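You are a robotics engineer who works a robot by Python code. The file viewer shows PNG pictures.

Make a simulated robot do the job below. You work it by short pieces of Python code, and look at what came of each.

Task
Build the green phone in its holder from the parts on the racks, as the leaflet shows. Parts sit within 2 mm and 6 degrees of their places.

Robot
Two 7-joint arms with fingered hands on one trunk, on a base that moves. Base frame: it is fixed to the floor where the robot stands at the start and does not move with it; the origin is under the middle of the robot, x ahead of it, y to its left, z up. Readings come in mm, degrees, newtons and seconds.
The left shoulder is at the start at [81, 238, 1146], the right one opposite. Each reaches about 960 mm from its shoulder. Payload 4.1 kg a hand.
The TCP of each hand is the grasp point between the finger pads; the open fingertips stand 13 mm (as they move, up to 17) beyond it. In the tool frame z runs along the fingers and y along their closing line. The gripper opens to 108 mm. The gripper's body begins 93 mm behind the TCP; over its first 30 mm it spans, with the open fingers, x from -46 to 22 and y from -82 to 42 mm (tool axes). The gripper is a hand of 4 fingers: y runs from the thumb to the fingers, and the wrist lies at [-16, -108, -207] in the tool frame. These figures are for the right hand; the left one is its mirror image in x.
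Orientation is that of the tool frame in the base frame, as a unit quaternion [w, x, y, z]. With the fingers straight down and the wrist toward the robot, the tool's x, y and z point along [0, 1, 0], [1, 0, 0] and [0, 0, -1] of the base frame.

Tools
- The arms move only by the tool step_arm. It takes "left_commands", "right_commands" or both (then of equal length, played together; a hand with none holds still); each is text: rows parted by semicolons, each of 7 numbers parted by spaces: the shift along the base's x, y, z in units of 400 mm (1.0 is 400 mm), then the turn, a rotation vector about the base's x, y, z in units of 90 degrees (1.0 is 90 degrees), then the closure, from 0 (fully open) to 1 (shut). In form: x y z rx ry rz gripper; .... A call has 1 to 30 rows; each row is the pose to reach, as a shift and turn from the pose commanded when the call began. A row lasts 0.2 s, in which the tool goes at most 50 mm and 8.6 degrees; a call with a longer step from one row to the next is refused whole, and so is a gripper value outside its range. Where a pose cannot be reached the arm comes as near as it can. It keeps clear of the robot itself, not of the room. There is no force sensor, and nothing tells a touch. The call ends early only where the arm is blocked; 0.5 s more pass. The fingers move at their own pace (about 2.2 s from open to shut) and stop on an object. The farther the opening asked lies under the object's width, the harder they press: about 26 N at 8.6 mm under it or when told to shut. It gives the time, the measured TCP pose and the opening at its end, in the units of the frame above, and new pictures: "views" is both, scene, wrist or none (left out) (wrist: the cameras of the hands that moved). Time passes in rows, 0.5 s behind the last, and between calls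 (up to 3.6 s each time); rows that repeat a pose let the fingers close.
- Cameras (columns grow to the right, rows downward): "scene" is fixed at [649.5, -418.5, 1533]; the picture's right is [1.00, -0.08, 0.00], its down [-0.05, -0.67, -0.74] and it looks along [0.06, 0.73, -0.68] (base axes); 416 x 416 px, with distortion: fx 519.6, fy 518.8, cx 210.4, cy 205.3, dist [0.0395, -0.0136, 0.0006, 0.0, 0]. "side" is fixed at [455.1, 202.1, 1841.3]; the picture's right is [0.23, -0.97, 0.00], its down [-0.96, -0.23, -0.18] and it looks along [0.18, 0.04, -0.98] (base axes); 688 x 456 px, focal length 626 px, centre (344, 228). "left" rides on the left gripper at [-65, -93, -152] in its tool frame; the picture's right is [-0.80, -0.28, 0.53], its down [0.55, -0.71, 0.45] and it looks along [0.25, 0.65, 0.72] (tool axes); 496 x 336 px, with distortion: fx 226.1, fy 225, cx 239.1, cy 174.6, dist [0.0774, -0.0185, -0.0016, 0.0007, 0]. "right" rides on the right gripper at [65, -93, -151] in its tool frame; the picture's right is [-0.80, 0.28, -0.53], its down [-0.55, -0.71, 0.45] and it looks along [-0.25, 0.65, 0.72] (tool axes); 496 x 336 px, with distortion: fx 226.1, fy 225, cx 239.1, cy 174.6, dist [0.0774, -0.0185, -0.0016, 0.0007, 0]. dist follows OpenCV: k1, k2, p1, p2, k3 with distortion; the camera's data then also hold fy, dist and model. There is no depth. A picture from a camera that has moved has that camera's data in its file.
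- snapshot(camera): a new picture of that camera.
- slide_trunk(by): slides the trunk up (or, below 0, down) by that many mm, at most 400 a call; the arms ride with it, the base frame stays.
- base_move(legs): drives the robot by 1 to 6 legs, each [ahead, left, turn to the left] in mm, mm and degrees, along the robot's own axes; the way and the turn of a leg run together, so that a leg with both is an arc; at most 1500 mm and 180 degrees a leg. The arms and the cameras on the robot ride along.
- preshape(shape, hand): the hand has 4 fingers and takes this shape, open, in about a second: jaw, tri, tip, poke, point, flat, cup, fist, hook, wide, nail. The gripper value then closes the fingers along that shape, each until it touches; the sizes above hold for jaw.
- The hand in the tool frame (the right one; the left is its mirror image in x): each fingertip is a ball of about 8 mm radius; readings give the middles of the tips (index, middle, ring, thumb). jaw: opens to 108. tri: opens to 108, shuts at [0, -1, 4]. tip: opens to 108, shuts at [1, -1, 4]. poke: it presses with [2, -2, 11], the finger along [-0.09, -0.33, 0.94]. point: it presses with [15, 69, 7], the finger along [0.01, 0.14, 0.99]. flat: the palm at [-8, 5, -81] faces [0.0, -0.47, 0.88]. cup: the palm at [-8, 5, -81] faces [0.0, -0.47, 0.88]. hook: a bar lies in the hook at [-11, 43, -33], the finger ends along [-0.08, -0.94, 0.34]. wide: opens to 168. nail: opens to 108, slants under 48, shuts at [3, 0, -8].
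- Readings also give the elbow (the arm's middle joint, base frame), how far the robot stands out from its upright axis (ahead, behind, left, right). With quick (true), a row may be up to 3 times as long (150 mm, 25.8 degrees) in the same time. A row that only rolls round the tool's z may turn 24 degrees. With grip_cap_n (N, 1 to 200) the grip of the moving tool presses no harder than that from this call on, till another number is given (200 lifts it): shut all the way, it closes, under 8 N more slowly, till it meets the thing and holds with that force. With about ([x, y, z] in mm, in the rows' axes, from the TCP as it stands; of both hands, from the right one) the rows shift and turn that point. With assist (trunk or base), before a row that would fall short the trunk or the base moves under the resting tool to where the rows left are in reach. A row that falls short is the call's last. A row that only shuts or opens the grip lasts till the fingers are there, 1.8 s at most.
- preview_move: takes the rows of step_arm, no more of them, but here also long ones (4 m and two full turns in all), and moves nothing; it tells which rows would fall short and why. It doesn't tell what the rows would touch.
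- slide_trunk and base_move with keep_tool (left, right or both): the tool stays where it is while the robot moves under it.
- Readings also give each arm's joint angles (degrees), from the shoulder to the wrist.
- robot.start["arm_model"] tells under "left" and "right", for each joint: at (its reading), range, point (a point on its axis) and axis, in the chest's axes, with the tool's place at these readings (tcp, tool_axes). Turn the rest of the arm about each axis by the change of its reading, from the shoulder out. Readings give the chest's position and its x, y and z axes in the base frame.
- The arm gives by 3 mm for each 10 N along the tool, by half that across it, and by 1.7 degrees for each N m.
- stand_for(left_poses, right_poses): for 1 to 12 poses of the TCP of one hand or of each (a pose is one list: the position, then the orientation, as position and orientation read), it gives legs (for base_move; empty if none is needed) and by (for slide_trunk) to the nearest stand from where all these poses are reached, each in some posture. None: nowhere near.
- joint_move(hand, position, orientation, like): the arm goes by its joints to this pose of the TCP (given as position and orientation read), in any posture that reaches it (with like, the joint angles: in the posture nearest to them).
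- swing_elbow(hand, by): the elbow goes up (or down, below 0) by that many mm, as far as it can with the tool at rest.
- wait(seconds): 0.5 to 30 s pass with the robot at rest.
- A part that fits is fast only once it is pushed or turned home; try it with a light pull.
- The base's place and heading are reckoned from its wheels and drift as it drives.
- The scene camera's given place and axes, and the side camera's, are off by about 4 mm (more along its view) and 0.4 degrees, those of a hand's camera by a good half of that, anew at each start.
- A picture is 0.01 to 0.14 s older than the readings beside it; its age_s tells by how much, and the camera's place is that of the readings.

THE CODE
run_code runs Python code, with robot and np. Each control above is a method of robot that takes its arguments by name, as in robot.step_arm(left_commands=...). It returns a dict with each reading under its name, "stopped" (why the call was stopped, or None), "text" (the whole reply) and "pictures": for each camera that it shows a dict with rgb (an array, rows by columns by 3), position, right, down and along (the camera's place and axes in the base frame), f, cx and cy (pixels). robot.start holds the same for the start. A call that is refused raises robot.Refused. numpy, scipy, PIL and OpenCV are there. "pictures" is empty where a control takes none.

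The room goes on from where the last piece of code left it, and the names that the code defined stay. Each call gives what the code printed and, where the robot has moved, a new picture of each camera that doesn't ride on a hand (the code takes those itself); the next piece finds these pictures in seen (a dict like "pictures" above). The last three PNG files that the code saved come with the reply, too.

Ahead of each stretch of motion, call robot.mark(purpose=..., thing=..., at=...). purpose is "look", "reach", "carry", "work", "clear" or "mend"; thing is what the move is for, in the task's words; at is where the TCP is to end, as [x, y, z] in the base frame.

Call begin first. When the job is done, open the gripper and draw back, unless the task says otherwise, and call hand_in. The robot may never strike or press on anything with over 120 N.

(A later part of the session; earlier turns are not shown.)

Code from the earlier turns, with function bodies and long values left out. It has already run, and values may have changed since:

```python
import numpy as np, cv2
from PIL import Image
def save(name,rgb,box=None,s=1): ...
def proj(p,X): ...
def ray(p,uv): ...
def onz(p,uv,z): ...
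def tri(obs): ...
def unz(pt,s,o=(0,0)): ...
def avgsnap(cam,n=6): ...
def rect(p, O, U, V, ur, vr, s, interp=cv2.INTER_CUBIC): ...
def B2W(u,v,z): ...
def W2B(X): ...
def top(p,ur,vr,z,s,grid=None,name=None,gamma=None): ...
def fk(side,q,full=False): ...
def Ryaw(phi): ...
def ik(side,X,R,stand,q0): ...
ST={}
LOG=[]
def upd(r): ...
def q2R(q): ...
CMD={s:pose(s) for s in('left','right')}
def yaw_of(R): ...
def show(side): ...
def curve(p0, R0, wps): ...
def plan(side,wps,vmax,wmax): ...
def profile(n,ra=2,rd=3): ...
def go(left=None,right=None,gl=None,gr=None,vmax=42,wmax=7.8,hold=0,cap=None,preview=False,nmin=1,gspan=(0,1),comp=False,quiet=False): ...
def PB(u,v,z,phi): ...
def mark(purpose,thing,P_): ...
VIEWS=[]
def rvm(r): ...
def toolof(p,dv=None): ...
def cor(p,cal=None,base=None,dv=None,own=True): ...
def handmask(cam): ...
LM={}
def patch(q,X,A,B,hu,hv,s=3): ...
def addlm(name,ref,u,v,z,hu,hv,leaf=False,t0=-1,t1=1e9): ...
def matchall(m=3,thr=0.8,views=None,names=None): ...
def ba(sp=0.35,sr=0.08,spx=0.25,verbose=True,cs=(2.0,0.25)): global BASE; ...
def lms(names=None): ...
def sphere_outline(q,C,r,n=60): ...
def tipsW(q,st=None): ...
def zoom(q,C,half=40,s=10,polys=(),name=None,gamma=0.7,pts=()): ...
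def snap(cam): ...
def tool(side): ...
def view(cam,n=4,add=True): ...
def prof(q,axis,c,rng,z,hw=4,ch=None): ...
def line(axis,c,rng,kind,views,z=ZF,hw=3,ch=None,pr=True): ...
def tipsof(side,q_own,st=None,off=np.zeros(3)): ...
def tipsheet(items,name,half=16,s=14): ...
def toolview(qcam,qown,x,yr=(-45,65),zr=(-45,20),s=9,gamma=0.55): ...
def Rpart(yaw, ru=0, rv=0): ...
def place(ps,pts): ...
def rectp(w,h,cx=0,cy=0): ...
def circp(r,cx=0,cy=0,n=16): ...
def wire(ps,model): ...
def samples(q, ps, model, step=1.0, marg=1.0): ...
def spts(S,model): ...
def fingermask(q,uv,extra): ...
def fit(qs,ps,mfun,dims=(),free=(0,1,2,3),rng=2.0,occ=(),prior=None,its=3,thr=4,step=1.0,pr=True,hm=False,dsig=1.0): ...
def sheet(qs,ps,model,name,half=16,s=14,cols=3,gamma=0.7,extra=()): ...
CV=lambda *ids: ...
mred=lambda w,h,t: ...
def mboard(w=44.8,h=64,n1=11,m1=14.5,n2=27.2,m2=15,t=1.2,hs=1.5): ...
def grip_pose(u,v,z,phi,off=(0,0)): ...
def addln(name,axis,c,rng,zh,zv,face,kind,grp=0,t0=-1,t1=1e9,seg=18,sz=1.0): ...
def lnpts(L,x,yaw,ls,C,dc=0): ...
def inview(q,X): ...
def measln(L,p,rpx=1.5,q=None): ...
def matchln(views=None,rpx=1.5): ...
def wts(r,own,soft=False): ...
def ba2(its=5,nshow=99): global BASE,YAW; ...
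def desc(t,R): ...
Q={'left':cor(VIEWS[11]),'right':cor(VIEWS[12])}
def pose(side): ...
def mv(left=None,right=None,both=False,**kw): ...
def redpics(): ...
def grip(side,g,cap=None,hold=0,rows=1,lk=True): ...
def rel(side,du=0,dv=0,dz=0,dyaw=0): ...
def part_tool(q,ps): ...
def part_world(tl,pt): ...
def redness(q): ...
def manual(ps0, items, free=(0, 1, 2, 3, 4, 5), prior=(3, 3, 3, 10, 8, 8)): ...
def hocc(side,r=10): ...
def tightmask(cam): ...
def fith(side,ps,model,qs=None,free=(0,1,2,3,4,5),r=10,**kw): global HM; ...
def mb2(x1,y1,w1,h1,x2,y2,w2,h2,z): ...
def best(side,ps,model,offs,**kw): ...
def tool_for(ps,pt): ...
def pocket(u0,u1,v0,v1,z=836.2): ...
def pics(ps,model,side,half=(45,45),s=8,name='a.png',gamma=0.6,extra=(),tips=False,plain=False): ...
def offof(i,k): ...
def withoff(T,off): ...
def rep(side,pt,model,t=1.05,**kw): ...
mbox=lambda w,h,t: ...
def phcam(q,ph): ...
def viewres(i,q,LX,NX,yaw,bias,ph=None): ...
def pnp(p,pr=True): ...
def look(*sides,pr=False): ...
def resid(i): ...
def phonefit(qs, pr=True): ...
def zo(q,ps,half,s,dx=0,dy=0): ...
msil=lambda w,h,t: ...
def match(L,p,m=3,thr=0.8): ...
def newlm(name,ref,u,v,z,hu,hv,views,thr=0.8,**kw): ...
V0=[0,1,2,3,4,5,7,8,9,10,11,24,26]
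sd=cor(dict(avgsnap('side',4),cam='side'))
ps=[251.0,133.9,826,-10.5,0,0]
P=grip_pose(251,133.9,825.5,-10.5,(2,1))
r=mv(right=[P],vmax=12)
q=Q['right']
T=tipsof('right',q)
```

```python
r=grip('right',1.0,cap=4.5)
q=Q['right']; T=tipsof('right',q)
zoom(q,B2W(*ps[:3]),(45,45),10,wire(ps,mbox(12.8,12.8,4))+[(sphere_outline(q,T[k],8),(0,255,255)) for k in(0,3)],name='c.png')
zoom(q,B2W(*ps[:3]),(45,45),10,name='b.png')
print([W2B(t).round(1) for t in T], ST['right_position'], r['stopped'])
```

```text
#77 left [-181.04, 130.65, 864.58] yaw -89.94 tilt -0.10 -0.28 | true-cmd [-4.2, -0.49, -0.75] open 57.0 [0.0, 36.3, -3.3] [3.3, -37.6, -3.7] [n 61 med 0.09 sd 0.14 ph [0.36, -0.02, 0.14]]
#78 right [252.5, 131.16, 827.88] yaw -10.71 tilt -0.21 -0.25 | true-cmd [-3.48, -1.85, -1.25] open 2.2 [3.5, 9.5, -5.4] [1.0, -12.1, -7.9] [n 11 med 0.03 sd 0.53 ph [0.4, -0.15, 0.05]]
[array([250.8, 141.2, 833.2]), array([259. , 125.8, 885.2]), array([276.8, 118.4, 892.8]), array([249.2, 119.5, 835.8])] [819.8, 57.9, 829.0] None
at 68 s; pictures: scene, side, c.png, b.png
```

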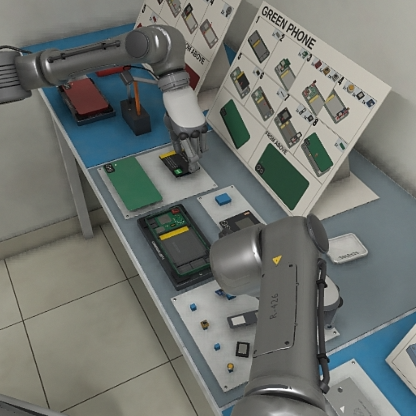

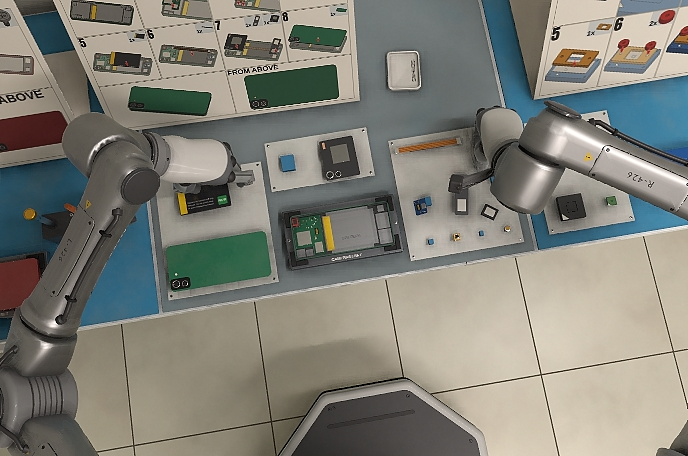

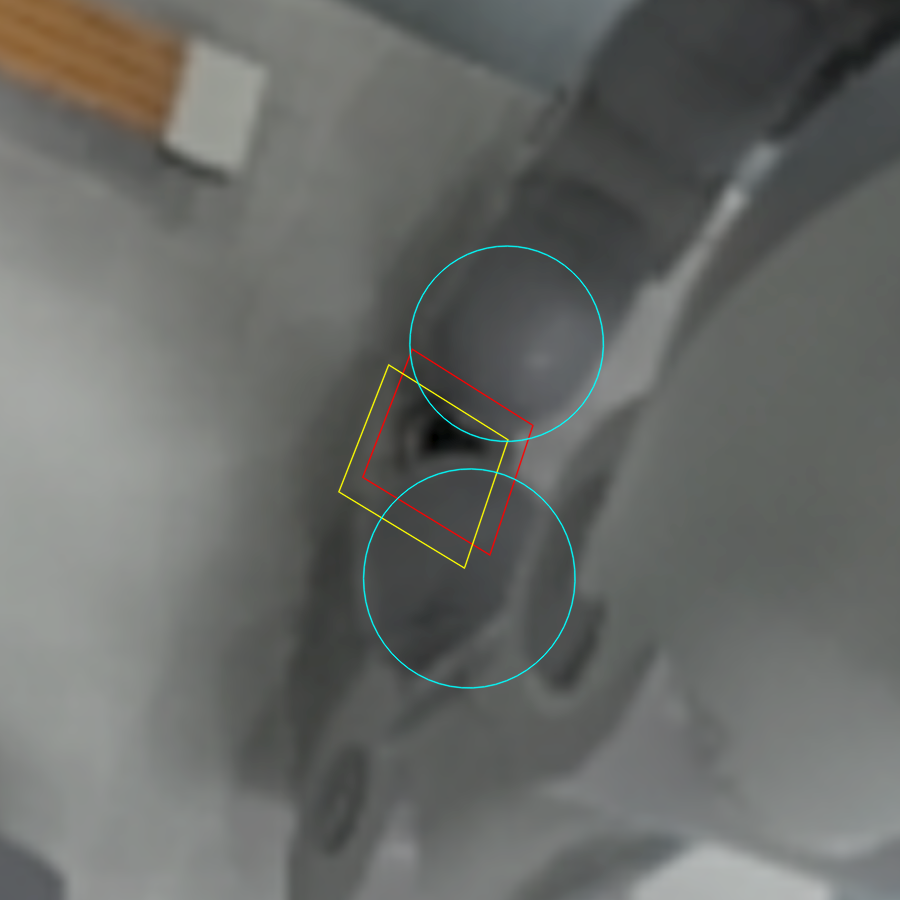

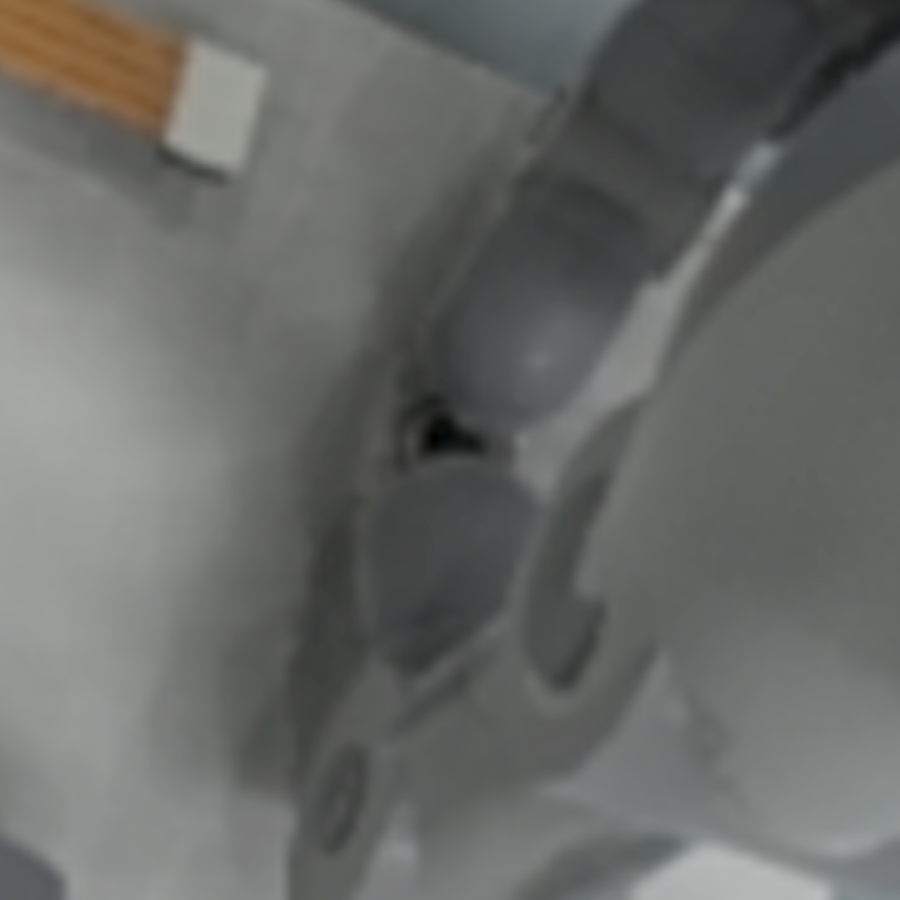

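```python
P=rel('right',0,0,28)
mark('carry','silver camera',B2W(-66.9,6.7,843))
r=mv(right=[P],vmax=8,comp=False)
q=Q['right']; T=tipsof('right',q)
t,R=q['tool']; ps1=np.r_[W2B(t+R@[2.5,3,3]),-10.5,0,0]
zoom(q,B2W(*ps1[:3]),(45,45),10,wire(ps1,mbox(12.8,12.8,4))+[(sphere_outline(q,T[k],8),(0,255,255)) for k in(0,3)],name='c.png')
zoom(q,B2W(*ps1[:3]),(45,45),10,name='b.png')
print([W2B(t).round(1) for t in T], ST['right_position'], r['stopped'])
```

```text
#79 right [252.22, 130.58, 855.04] yaw -10.63 tilt -0.14 -0.29 | true-cmd [-3.76, -2.43, -2.09] open 2.2 [2.8, 10.6, -7.5] [1.0, -12.1, -7.9] [n 12 med 0.05 sd 0.54 ph [0.4, -0.15, 0.05]]
[array([251.4, 141.5, 862.5]), array([260.2, 125.2, 915. ]), array([277.6, 119.2, 923.3]), array([249. , 118.9, 863. ])] [819.1, 57.5, 856.2] None
at 69 s; pictures: scene, side, c.png, b.png
```

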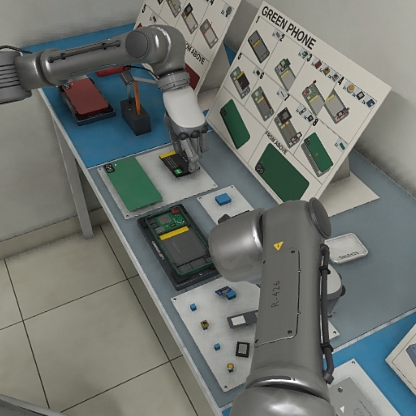

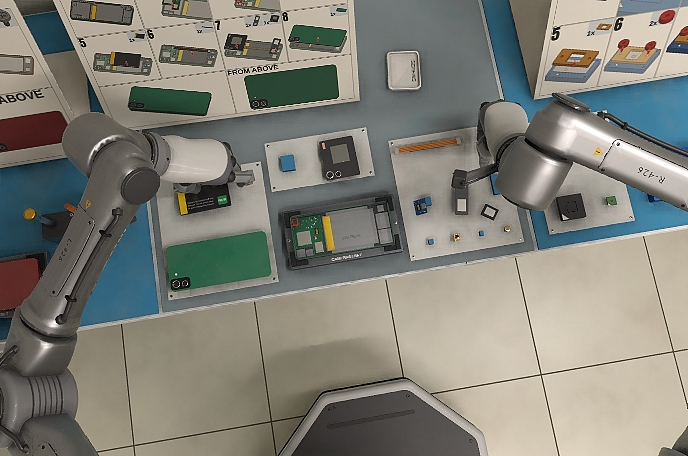

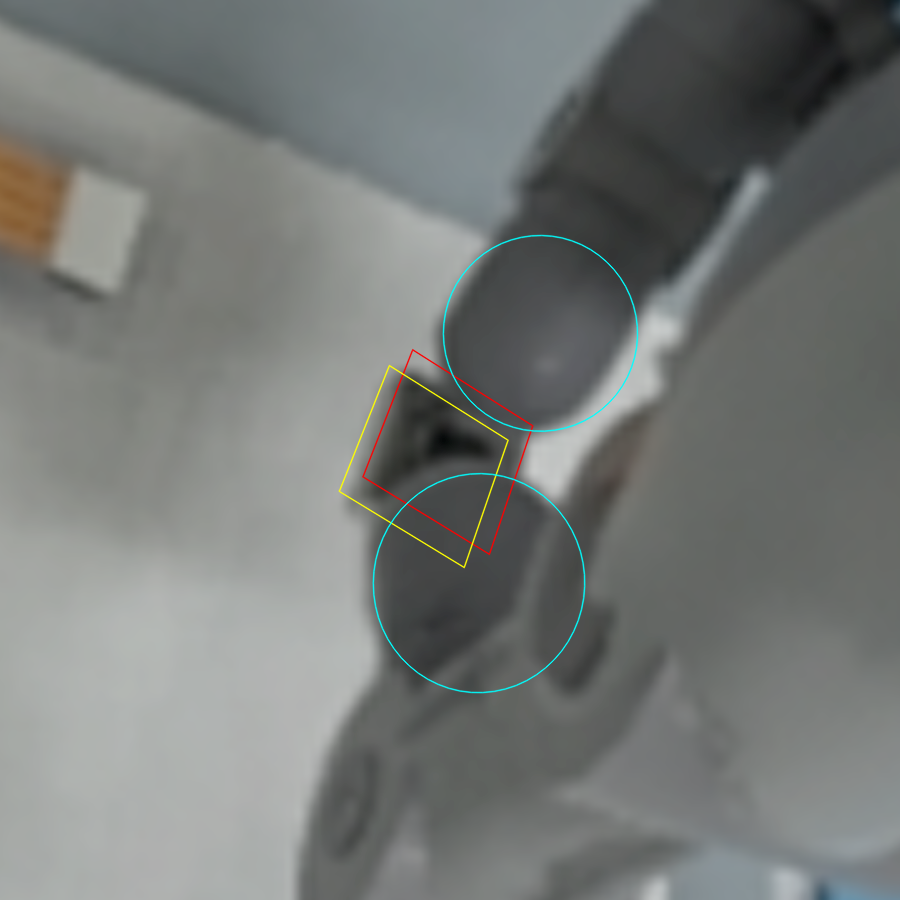

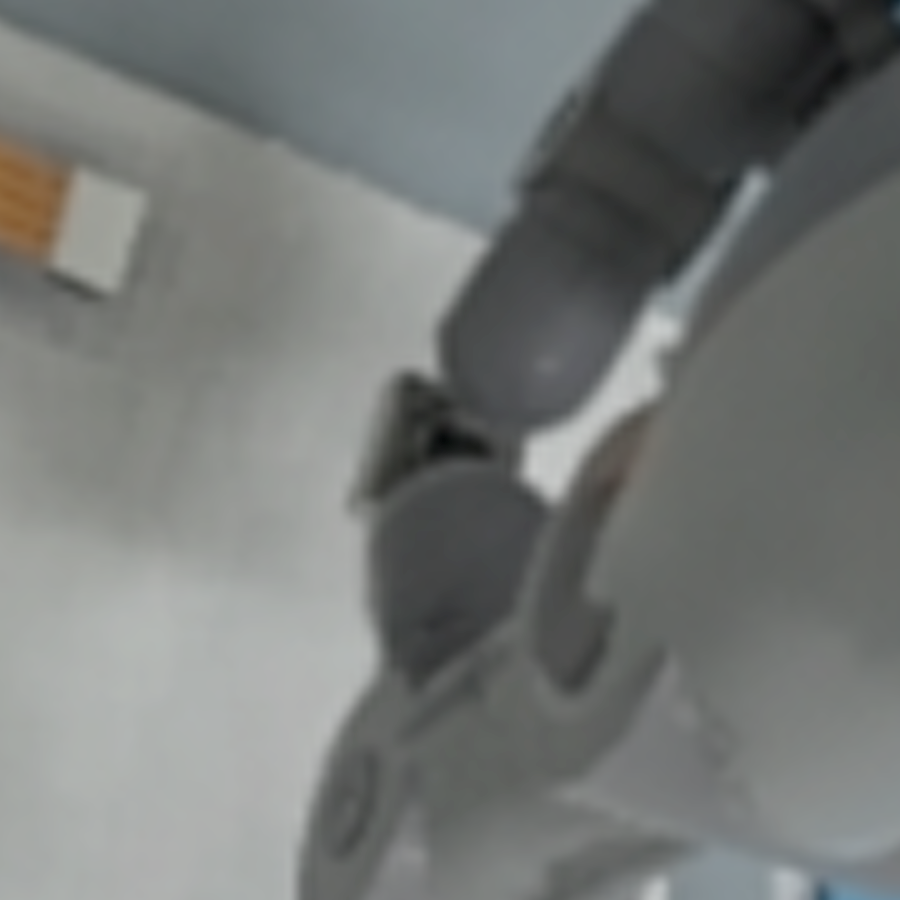

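```python
for st,cm,gr in LOG[-16:]:
    print(round(st['clock'],1), W2B(cm['right'][0]).round(1), (W2B(np.array(st['right_position']))-W2B(cm['right'][0])).round(1), gr)
for i in range(60,80):
    p=VIEWS[i]
    if p['cam']=='right':
        q=cor(p); print(i,round(p['st']['clock'],1),desc(*q['tool']),(W2B(q['tool'][0])-W2B(np.array(p['st']['right_position']))).round(1),p['st']['right_opening'])
```

```text
40.6 [157.9  -2.7 861.1] [-2.4 -2.   1.1] {'left': 0.47, 'right': 1.0}
42.1 [157.9  -2.7 861.1] [-2.  -0.8  0.8] {'left': 0.47, 'right': 1.0}
43.4 [157.9  -2.7 861.1] [-2.  -0.8  0.8] {'left': 0.47, 'right': 1.0}
45.3 [157.9  -2.7 861.1] [-2.  -0.8  0.8] {'left': 0.47, 'right': 1.0}
47.2 [157.9  -2.7 861.1] [-1.9 -0.8  0.6] {'left': 0.47, 'right': 1.0}
49.6 [163.9  -6.7 834.1] [-3.4 -1.2  0.2] {'left': 0.47, 'right': 1.0}
53.0 [-64.9  55.9 862.2] [-3.4 -1.6 -1.4] {'left': 0.47, 'right': 1.0}
54.7 [-61.5  56.6 851.9] [-4.4 -1.2 -0.8] {'left': 0.47, 'right': 1.0}
56.0 [-60.1  55.7 846.9] [-3.3 -1.  -0.8] {'left': 0.47, 'right': 1.0}
57.2 [-61.   56.2 844.7] [-3.4 -2.6  1.8] {'left': 0.47, 'right': 1.0}
58.1 [-61.8  57.2 845.7] [-3.2 -1.7  0.6] {'left': 0.47, 'right': 1.0}
60.8 [-61.8  57.2 857.7] [-3.5 -2.7 -0.2] {'left': 0.47, 'right': 0.8}
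62.5 [ 49.1  73.4 891.4] [-2.6 -0.8  0.1] {'left': 0.47, 'right': 0.76}
64.7 [256.2 134.3 850.2] [-2.1 -1.2 -2.9] {'left': 0.47, 'right': 0.77}
66.0 [256.  133.  829.1] [-2.8 -1.1 -1.3] {'left': 0.47, 'right': 0.77}
69.2 [256.  133.  857.1] [-2.4 -2.6 -0.9] {'left': 0.47, 'right': 1.0}
60 49.6 [161.49, -8.32, 833.85] yaw 25.62 tilt -0.12 -0.02 [ 1.  -0.5 -0.4] 5.0
62 53.0 [-69.0, 52.84, 861.38] yaw -2.83 tilt 0.14 -0.25 [-0.7 -1.5  0.6] 5.0
64 54.7 [-66.15, 54.47, 850.96] yaw -0.01 tilt 0.00 -0.10 [-0.3 -1.  -0.1] 4.8
66 56.0 [-64.05, 53.56, 846.06] yaw -1.31 tilt 0.26 0.60 [-0.7 -1.1 -0. ] 4.2
68 57.2 [-64.76, 53.37, 845.34] yaw -1.30 tilt 0.34 0.66 [-0.4 -0.2 -1.2] 4.5
70 58.1 [-65.59, 54.89, 845.07] yaw -1.31 tilt 0.31 0.68 [-0.6 -0.6 -1.2] 6.4
72 60.8 [-65.87, 53.82, 856.37] yaw -1.31 tilt 0.24 0.63 [-0.6 -0.7 -1.1] 18.6
73 62.5 [45.64, 71.68, 891.16] yaw -2.95 tilt -0.01 0.16 [-0.8 -0.9 -0.3] 24.7
75 64.7 [253.0, 133.88, 846.58] yaw -11.14 tilt 0.12 0.24 [-1.1  0.8 -0.7] 23.6
76 66.0 [252.78, 131.37, 827.09] yaw -10.73 tilt -0.15 -0.32 [-0.4 -0.5 -0.7] 23.6
78 67.5 [252.5, 131.16, 827.88] yaw -10.71 tilt -0.21 -0.25 [-1.  -0.  -1.1] 2.2
79 69.2 [252.22, 130.58, 855.04] yaw -10.63 tilt -0.14 -0.29 [-1.4  0.2 -1.2] 2.2
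at 69 s; pictures: none, as the robot has not moved
```

```python
ptS=(np.array([2.5,2.7,3.0]),Q['right']['tool'][1].T@Rpart(-10.5,0,0))
T1=tool_for([-66.4,7.2,851.5,0,0,0],ptS)
t0=Q['right']['tool'][0]; a=W2B(t0); b=W2B(T1[0])
mid=[PB(*(a+(b-a)*f+[0,0,h]),-10.6*(1-f)) for f,h in((0.2,12),(0.5,16),(0.8,12))]
r=mv(right=mid+[T1],vmax=40,both=True)
psS=part_world(Q['right']['tool'],ptS); print(psS.round(2))
pk=pocket(-73.8,-60.0,-0.3,13.6)
pics(psS,mbox(12.8,12.8,4),'right',half=(32,32),s=10,extra=[pk],plain=True)
```

```text
#80 left [-180.69, 130.85, 863.93] yaw -89.90 tilt -0.23 -0.34 | true-cmd [-3.85, -0.29, -1.39] open 57.0 [0.0, 36.3, -3.3] [3.3, -37.6, -3.7] [n 45 med 0.08 sd 0.15 ph [0.29, -0.15, -0.03]]
#81 right [-65.6, 4.68, 855.69] yaw 0.03 tilt -0.21 0.06 | true-cmd [-5.45, -2.25, -0.92] open 2.2 [2.5, 8.7, -7.1] [1.0, -12.1, -7.9] [n 60 med 0.07 sd 0.20 ph [0.4, -0.15, 0.05]]
[-68.1   7.4 852.7   0.2  -0.1   0.4]
at 72 s; pictures: scene, side, a.png
```

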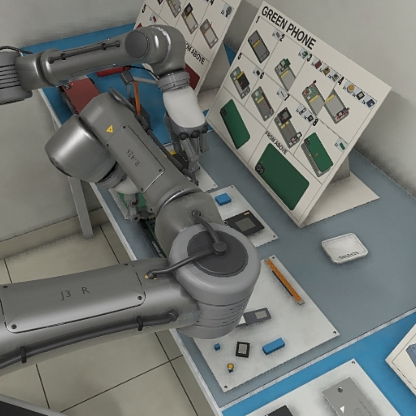

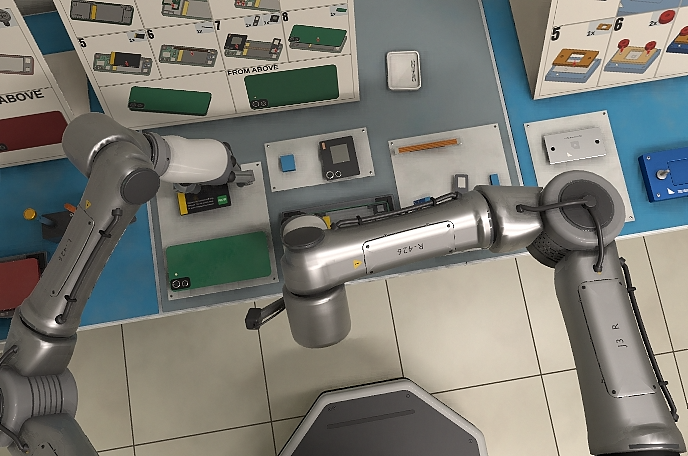

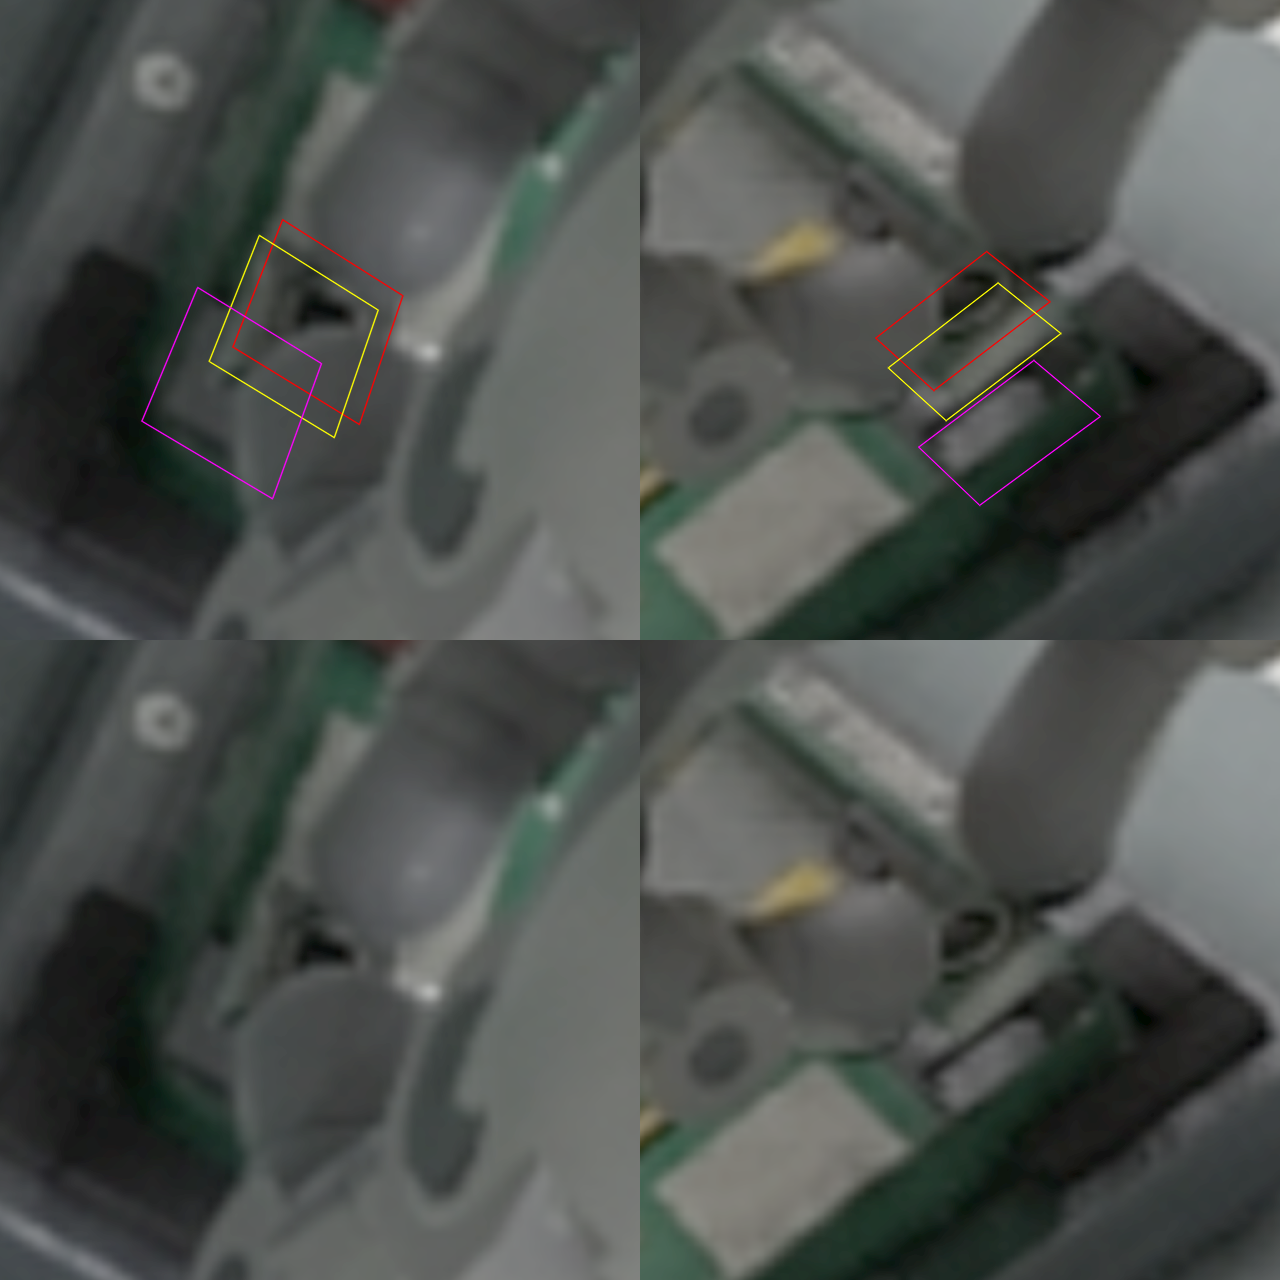

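```python
def zz(q,C,half,s,polys=(),lo=None,hi=None):
    im=zoom(q,C,half,s,gamma=1.0).astype(float)
    lo=np.percentile(im,0.5) if lo is None else lo; hi=np.percentile(im,97) if hi is None else hi
    im=np.ascontiguousarray((255*np.clip((im-lo)/(hi-lo),0,1)**0.8).astype(np.uint8))
    c=proj(q,C)[0]; hx,hy=(half,half) if np.isscalar(half) else half
    for pl in polys:
        pl,col=pl if isinstance(pl,tuple) else (pl,(255,0,0))
        uv=(proj(q,pl)-[c[0]-hx,c[1]-hy])*s
        cv2.polylines(im,[np.round(uv*16).astype(np.int32)],True,col,1,cv2.LINE_AA,4)
    return im
def two(ps,model,half=16,s=20,name='a.png',extra=(),qs=None,ctr=None):
    qs=qs or [Q['right'],Q['left']]; C=B2W(*(ps if ctr is None else ctr)[:3])
    Image.fromarray(np.vstack([np.hstack([zz(q,C,half,s,w) for q in qs]) for w in((),wire(ps,model)+list(extra))])).save(name)
two(psS,mbox(12.8,12.8,4))
```

```text
at 72 s; pictures: a.png
```

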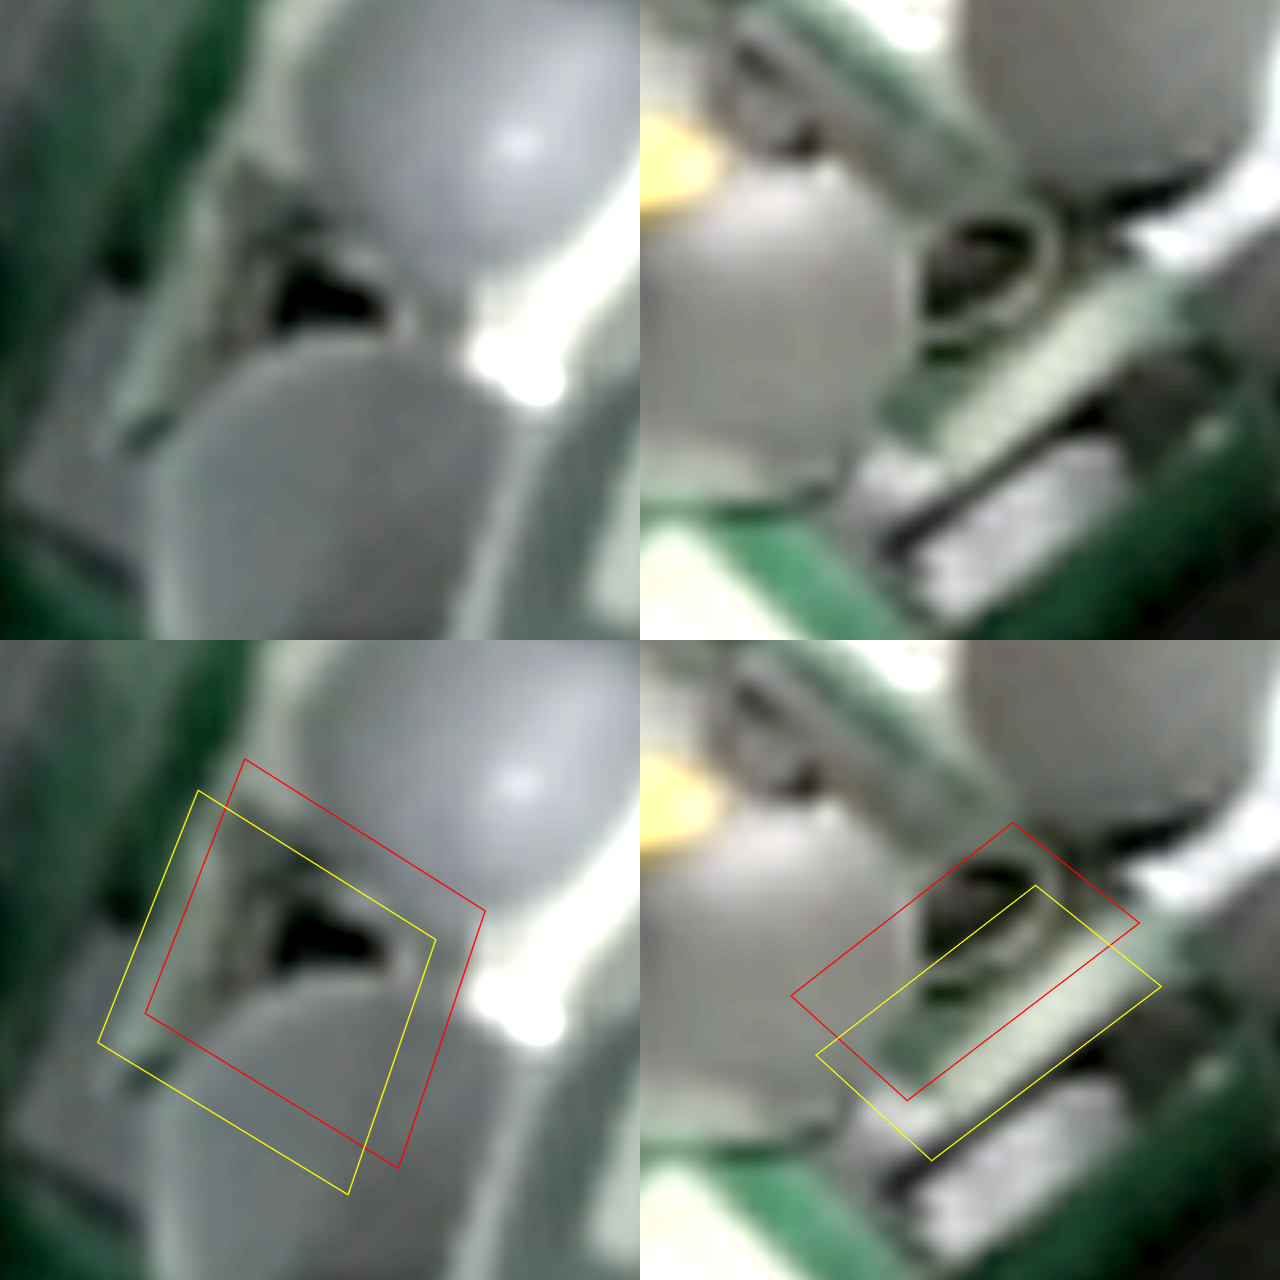

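```python
R_,L_=Q['right'],Q['left']
zr=zo(R_,psS,(16,16),20); zl=zo(L_,psS,(16,16),20,dx=640)
h=6.4
for tk,lz in((3.5,1.0),(3.0,1.2),(4,0.6)):
  items=[(R_,[-h,h,0],zr(238,145)),(R_,[-h,-h,-tk],zr(103,447)),(R_,[[-h,h,0],[-h,-h,0]],zr(195,300)),(R_,[0,0,lz],zr(328,305)),(R_,[[h,h,0],[h,-h,0]],zr(472,300)),
       (L_,[0,0,lz],zl(978,272)),(L_,[[-h,h,0],[-h,-h,0]],zl(950,418)),(L_,[[-h,h,0],[-h,-h,0]],zl(1110,285)),(L_,[[-h,h,-tk],[-h,-h,-tk]],zl(970,488)),(L_,[[-h,h,-tk],[-h,-h,-tk]],zl(1150,350)),(L_,[[-h,h,0],[h,h,0]],zl(890,440))]
  p=manual(psS,items)
  if tk==3.5: pS=p
mS=[(rectp(12.8,12.8),-3.5,0),(circp(3.0),1,1)] 
two(pS,mS,ctr=psS)
```

```text
manual [-67.74, 6.69, 852.66, 3.38, -1.64, -0.23] res [-0.5, -0.6, 0.9, -2.1, 1.7, 0.8, 3.1, -0.5, -2.0, 2.6, 1.5, 1.2, -0.6, -2.3, 2.4]
manual [-67.7, 6.69, 852.4, 3.62, -0.69, 0.03] res [-0.7, -0.3, 1.3, -2.2, 1.9, 0.8, 3.3, -0.2, -1.9, 2.6, 1.9, 1.9, -1.5, -2.9, 2.3]
manual [-67.82, 6.71, 853.04, 3.08, -2.75, -1.32] res [-0.4, -0.9, 0.7, -1.9, 1.6, 0.6, 3.0, -1.0, -1.9, 2.8, 1.2, 0.5, 0.2, -1.9, 2.5]
at 72 s; pictures: a.png
```

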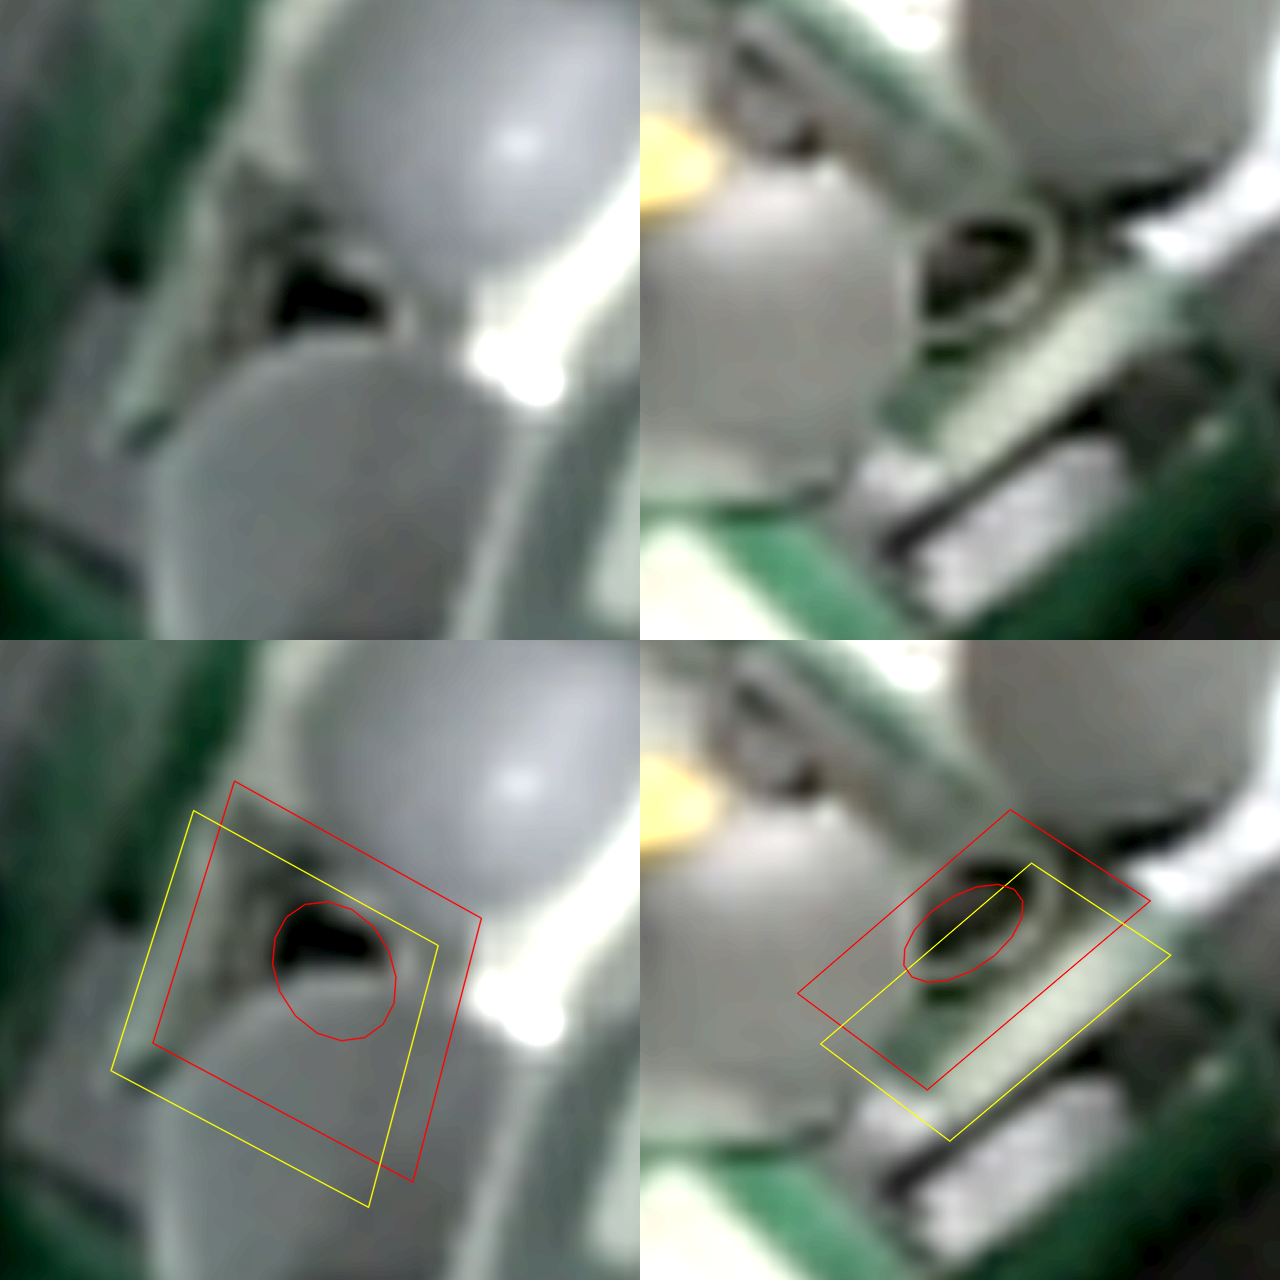

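```python
ps0=np.array([251.0,133.9,826,-10.5,0,0])
ids=[i for i in range(len(VIEWS)) if VIEWS[i]['cam'] in('left','right') and VIEWS[i]['t']<67]
good=[]
for i in ids:
    q=cor(VIEWS[i]); uv=proj(q,B2W(*ps0[:3]))[0]; d=np.linalg.norm(q['position']-B2W(*ps0[:3]))
    if 10<uv[0]<486 and 10<uv[1]<326 and (B2W(*ps0[:3])-q['position'])@q['along']>0 and d<420: good.append((round(d),i,uv.round().tolist(),W2B(q['position']).round().tolist()))
good.sort(); print(good[:12])
ims=[zz(cor(VIEWS[i]),B2W(*ps0[:3]),16,13,wire(ps0,mS)) for d,i,_,_ in good[:6]]
Image.fromarray(np.vstack([np.hstack(ims[:3]),np.hstack(ims[3:6])])).save('a.png')
Image.fromarray(np.hstack([zz(cor(VIEWS[i]),B2W(*ps0[:3]),16,20) for i in(75,76)])).save('b.png')
```

```text
[(191, 76, [233.0, 220.0], [171.0, 53.0, 980.0]), (206, 75, [221.0, 229.0], [172.0, 55.0, 1000.0]), (313, 14, [353.0, 227.0], [137.0, -115.0, 979.0]), (313, 16, [354.0, 226.0], [138.0, -115.0, 978.0]), (314, 12, [350.0, 229.0], [137.0, -113.0, 984.0]), (319, 60, [346.0, 222.0], [143.0, -120.0, 987.0]), (332, 18, [329.0, 232.0], [138.0, -116.0, 1014.0]), (332, 19, [329.0, 232.0], [138.0, -116.0, 1014.0]), (332, 21, [329.0, 233.0], [138.0, -116.0, 1014.0]), (332, 23, [329.0, 233.0], [138.0, -116.0, 1014.0]), (332, 25, [329.0, 233.0], [138.0, -116.0, 1014.0]), (332, 27, [329.0, 233.0], [138.0, -116.0, 1014.0])]
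at 72 s; pictures: a.png, b.png
```

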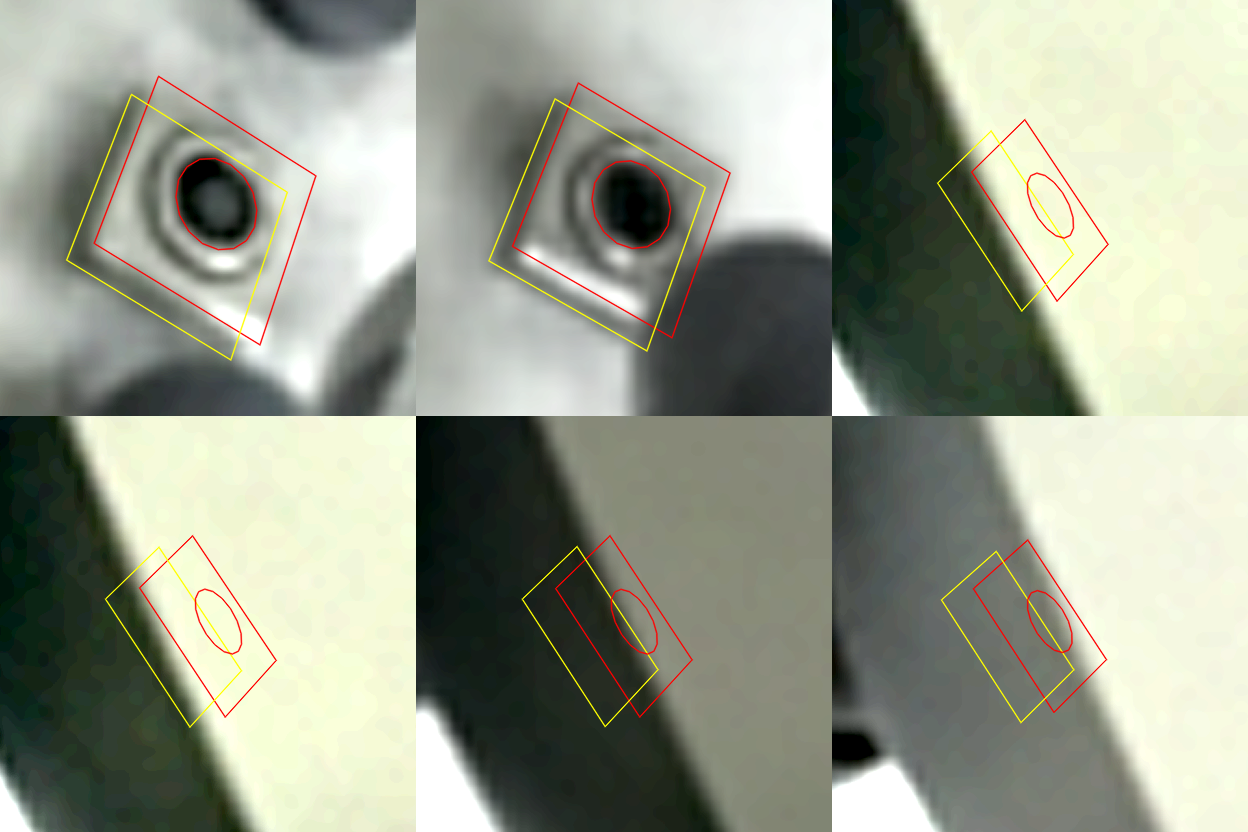

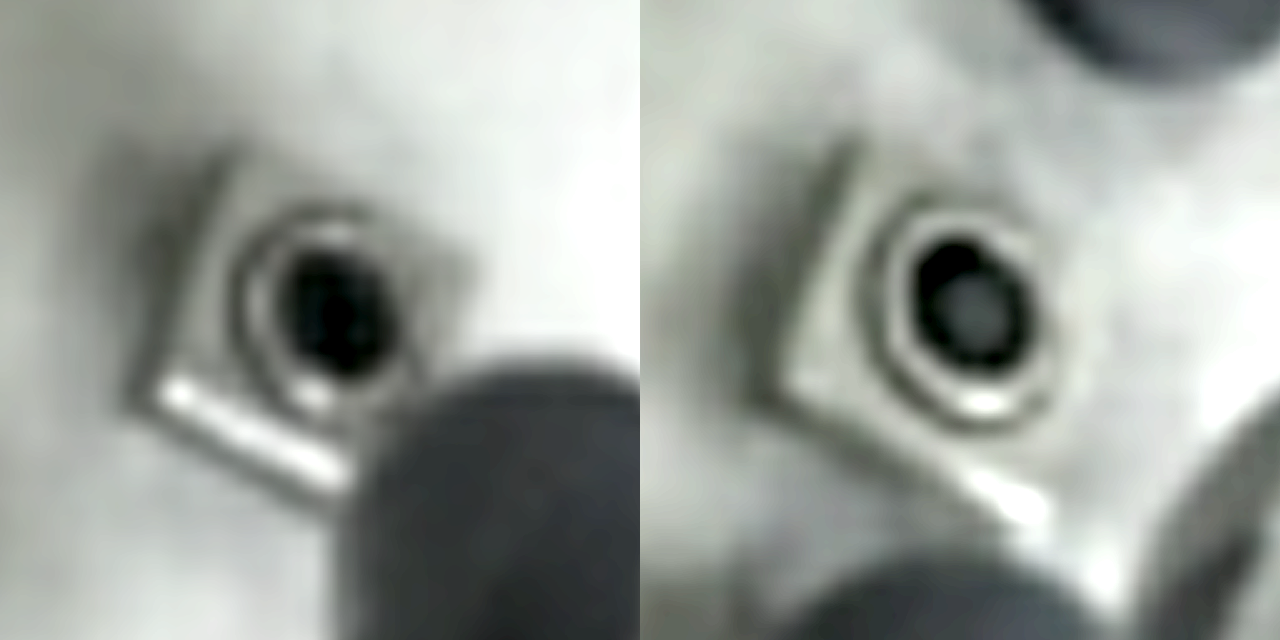

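```python
for h,tk,lz in((6.4,3.2,2.0),(6.25,3.2,1.5),(6.25,3.0,2.0),(6.0,3.2,1.8)):
  items=[(R_,[-h,h,0],zr(238,145)),(R_,[-h,-h,-tk],zr(103,447)),(R_,[[-h,h,0],[-h,-h,0]],zr(195,300)),(R_,[0,0,lz],zr(333,327)),(R_,[[h,h,0],[h,-h,0]],zr(472,300)),
       (L_,[0,0,lz],zl(975,271)),(L_,[[-h,h,0],[-h,-h,0]],zl(950,418)),(L_,[[-h,h,0],[-h,-h,0]],zl(1110,285)),(L_,[[-h,h,-tk],[-h,-h,-tk]],zl(970,488)),(L_,[[-h,h,-tk],[-h,-h,-tk]],zl(1150,350)),(L_,[[-h,h,0],[h,h,0]],zl(890,440))]
  p=manual(psS,items)
  if h==6.25 and lz==2: pS=p
mS=[(rectp(12.5,12.5),-3.0,0),(circp(3.0),2,2)] 
two(pS,mS,ctr=psS)
print(part_tool(R_,pS)[0].round(2))
```

```text
manual [-67.41, 6.51, 851.81, 2.63, -0.8, 3.66] res [-0.0, 0.6, 0.7, -1.7, 1.2, 1.3, 1.4, 0.2, -1.8, 1.7, 1.6, 1.9, -0.9, -1.9, 2.2]
manual [-67.49, 6.57, 852.02, 2.32, -0.9, 1.34] res [0.0, 0.9, 1.2, -2.1, 1.0, 0.5, 1.3, 0.1, -1.5, 2.5, 1.6, 1.9, -1.2, -2.2, 2.5]
manual [-67.45, 6.56, 851.76, 2.37, -0.26, 2.23] res [-0.0, 1.1, 1.2, -2.1, 1.1, 1.1, 1.3, 0.4, -1.8, 1.9, 1.7, 2.4, -1.5, -2.1, 2.4]
manual [-67.55, 6.63, 851.94, 1.61, -0.42, -0.32] res [0.3, 1.8, 1.7, -2.6, 0.7, 0.7, 0.8, 0.6, -1.7, 2.2, 1.6, 2.4, -1.4, -1.9, 2.9]
[1.8 1.9 3.9]
at 72 s; pictures: a.png
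```

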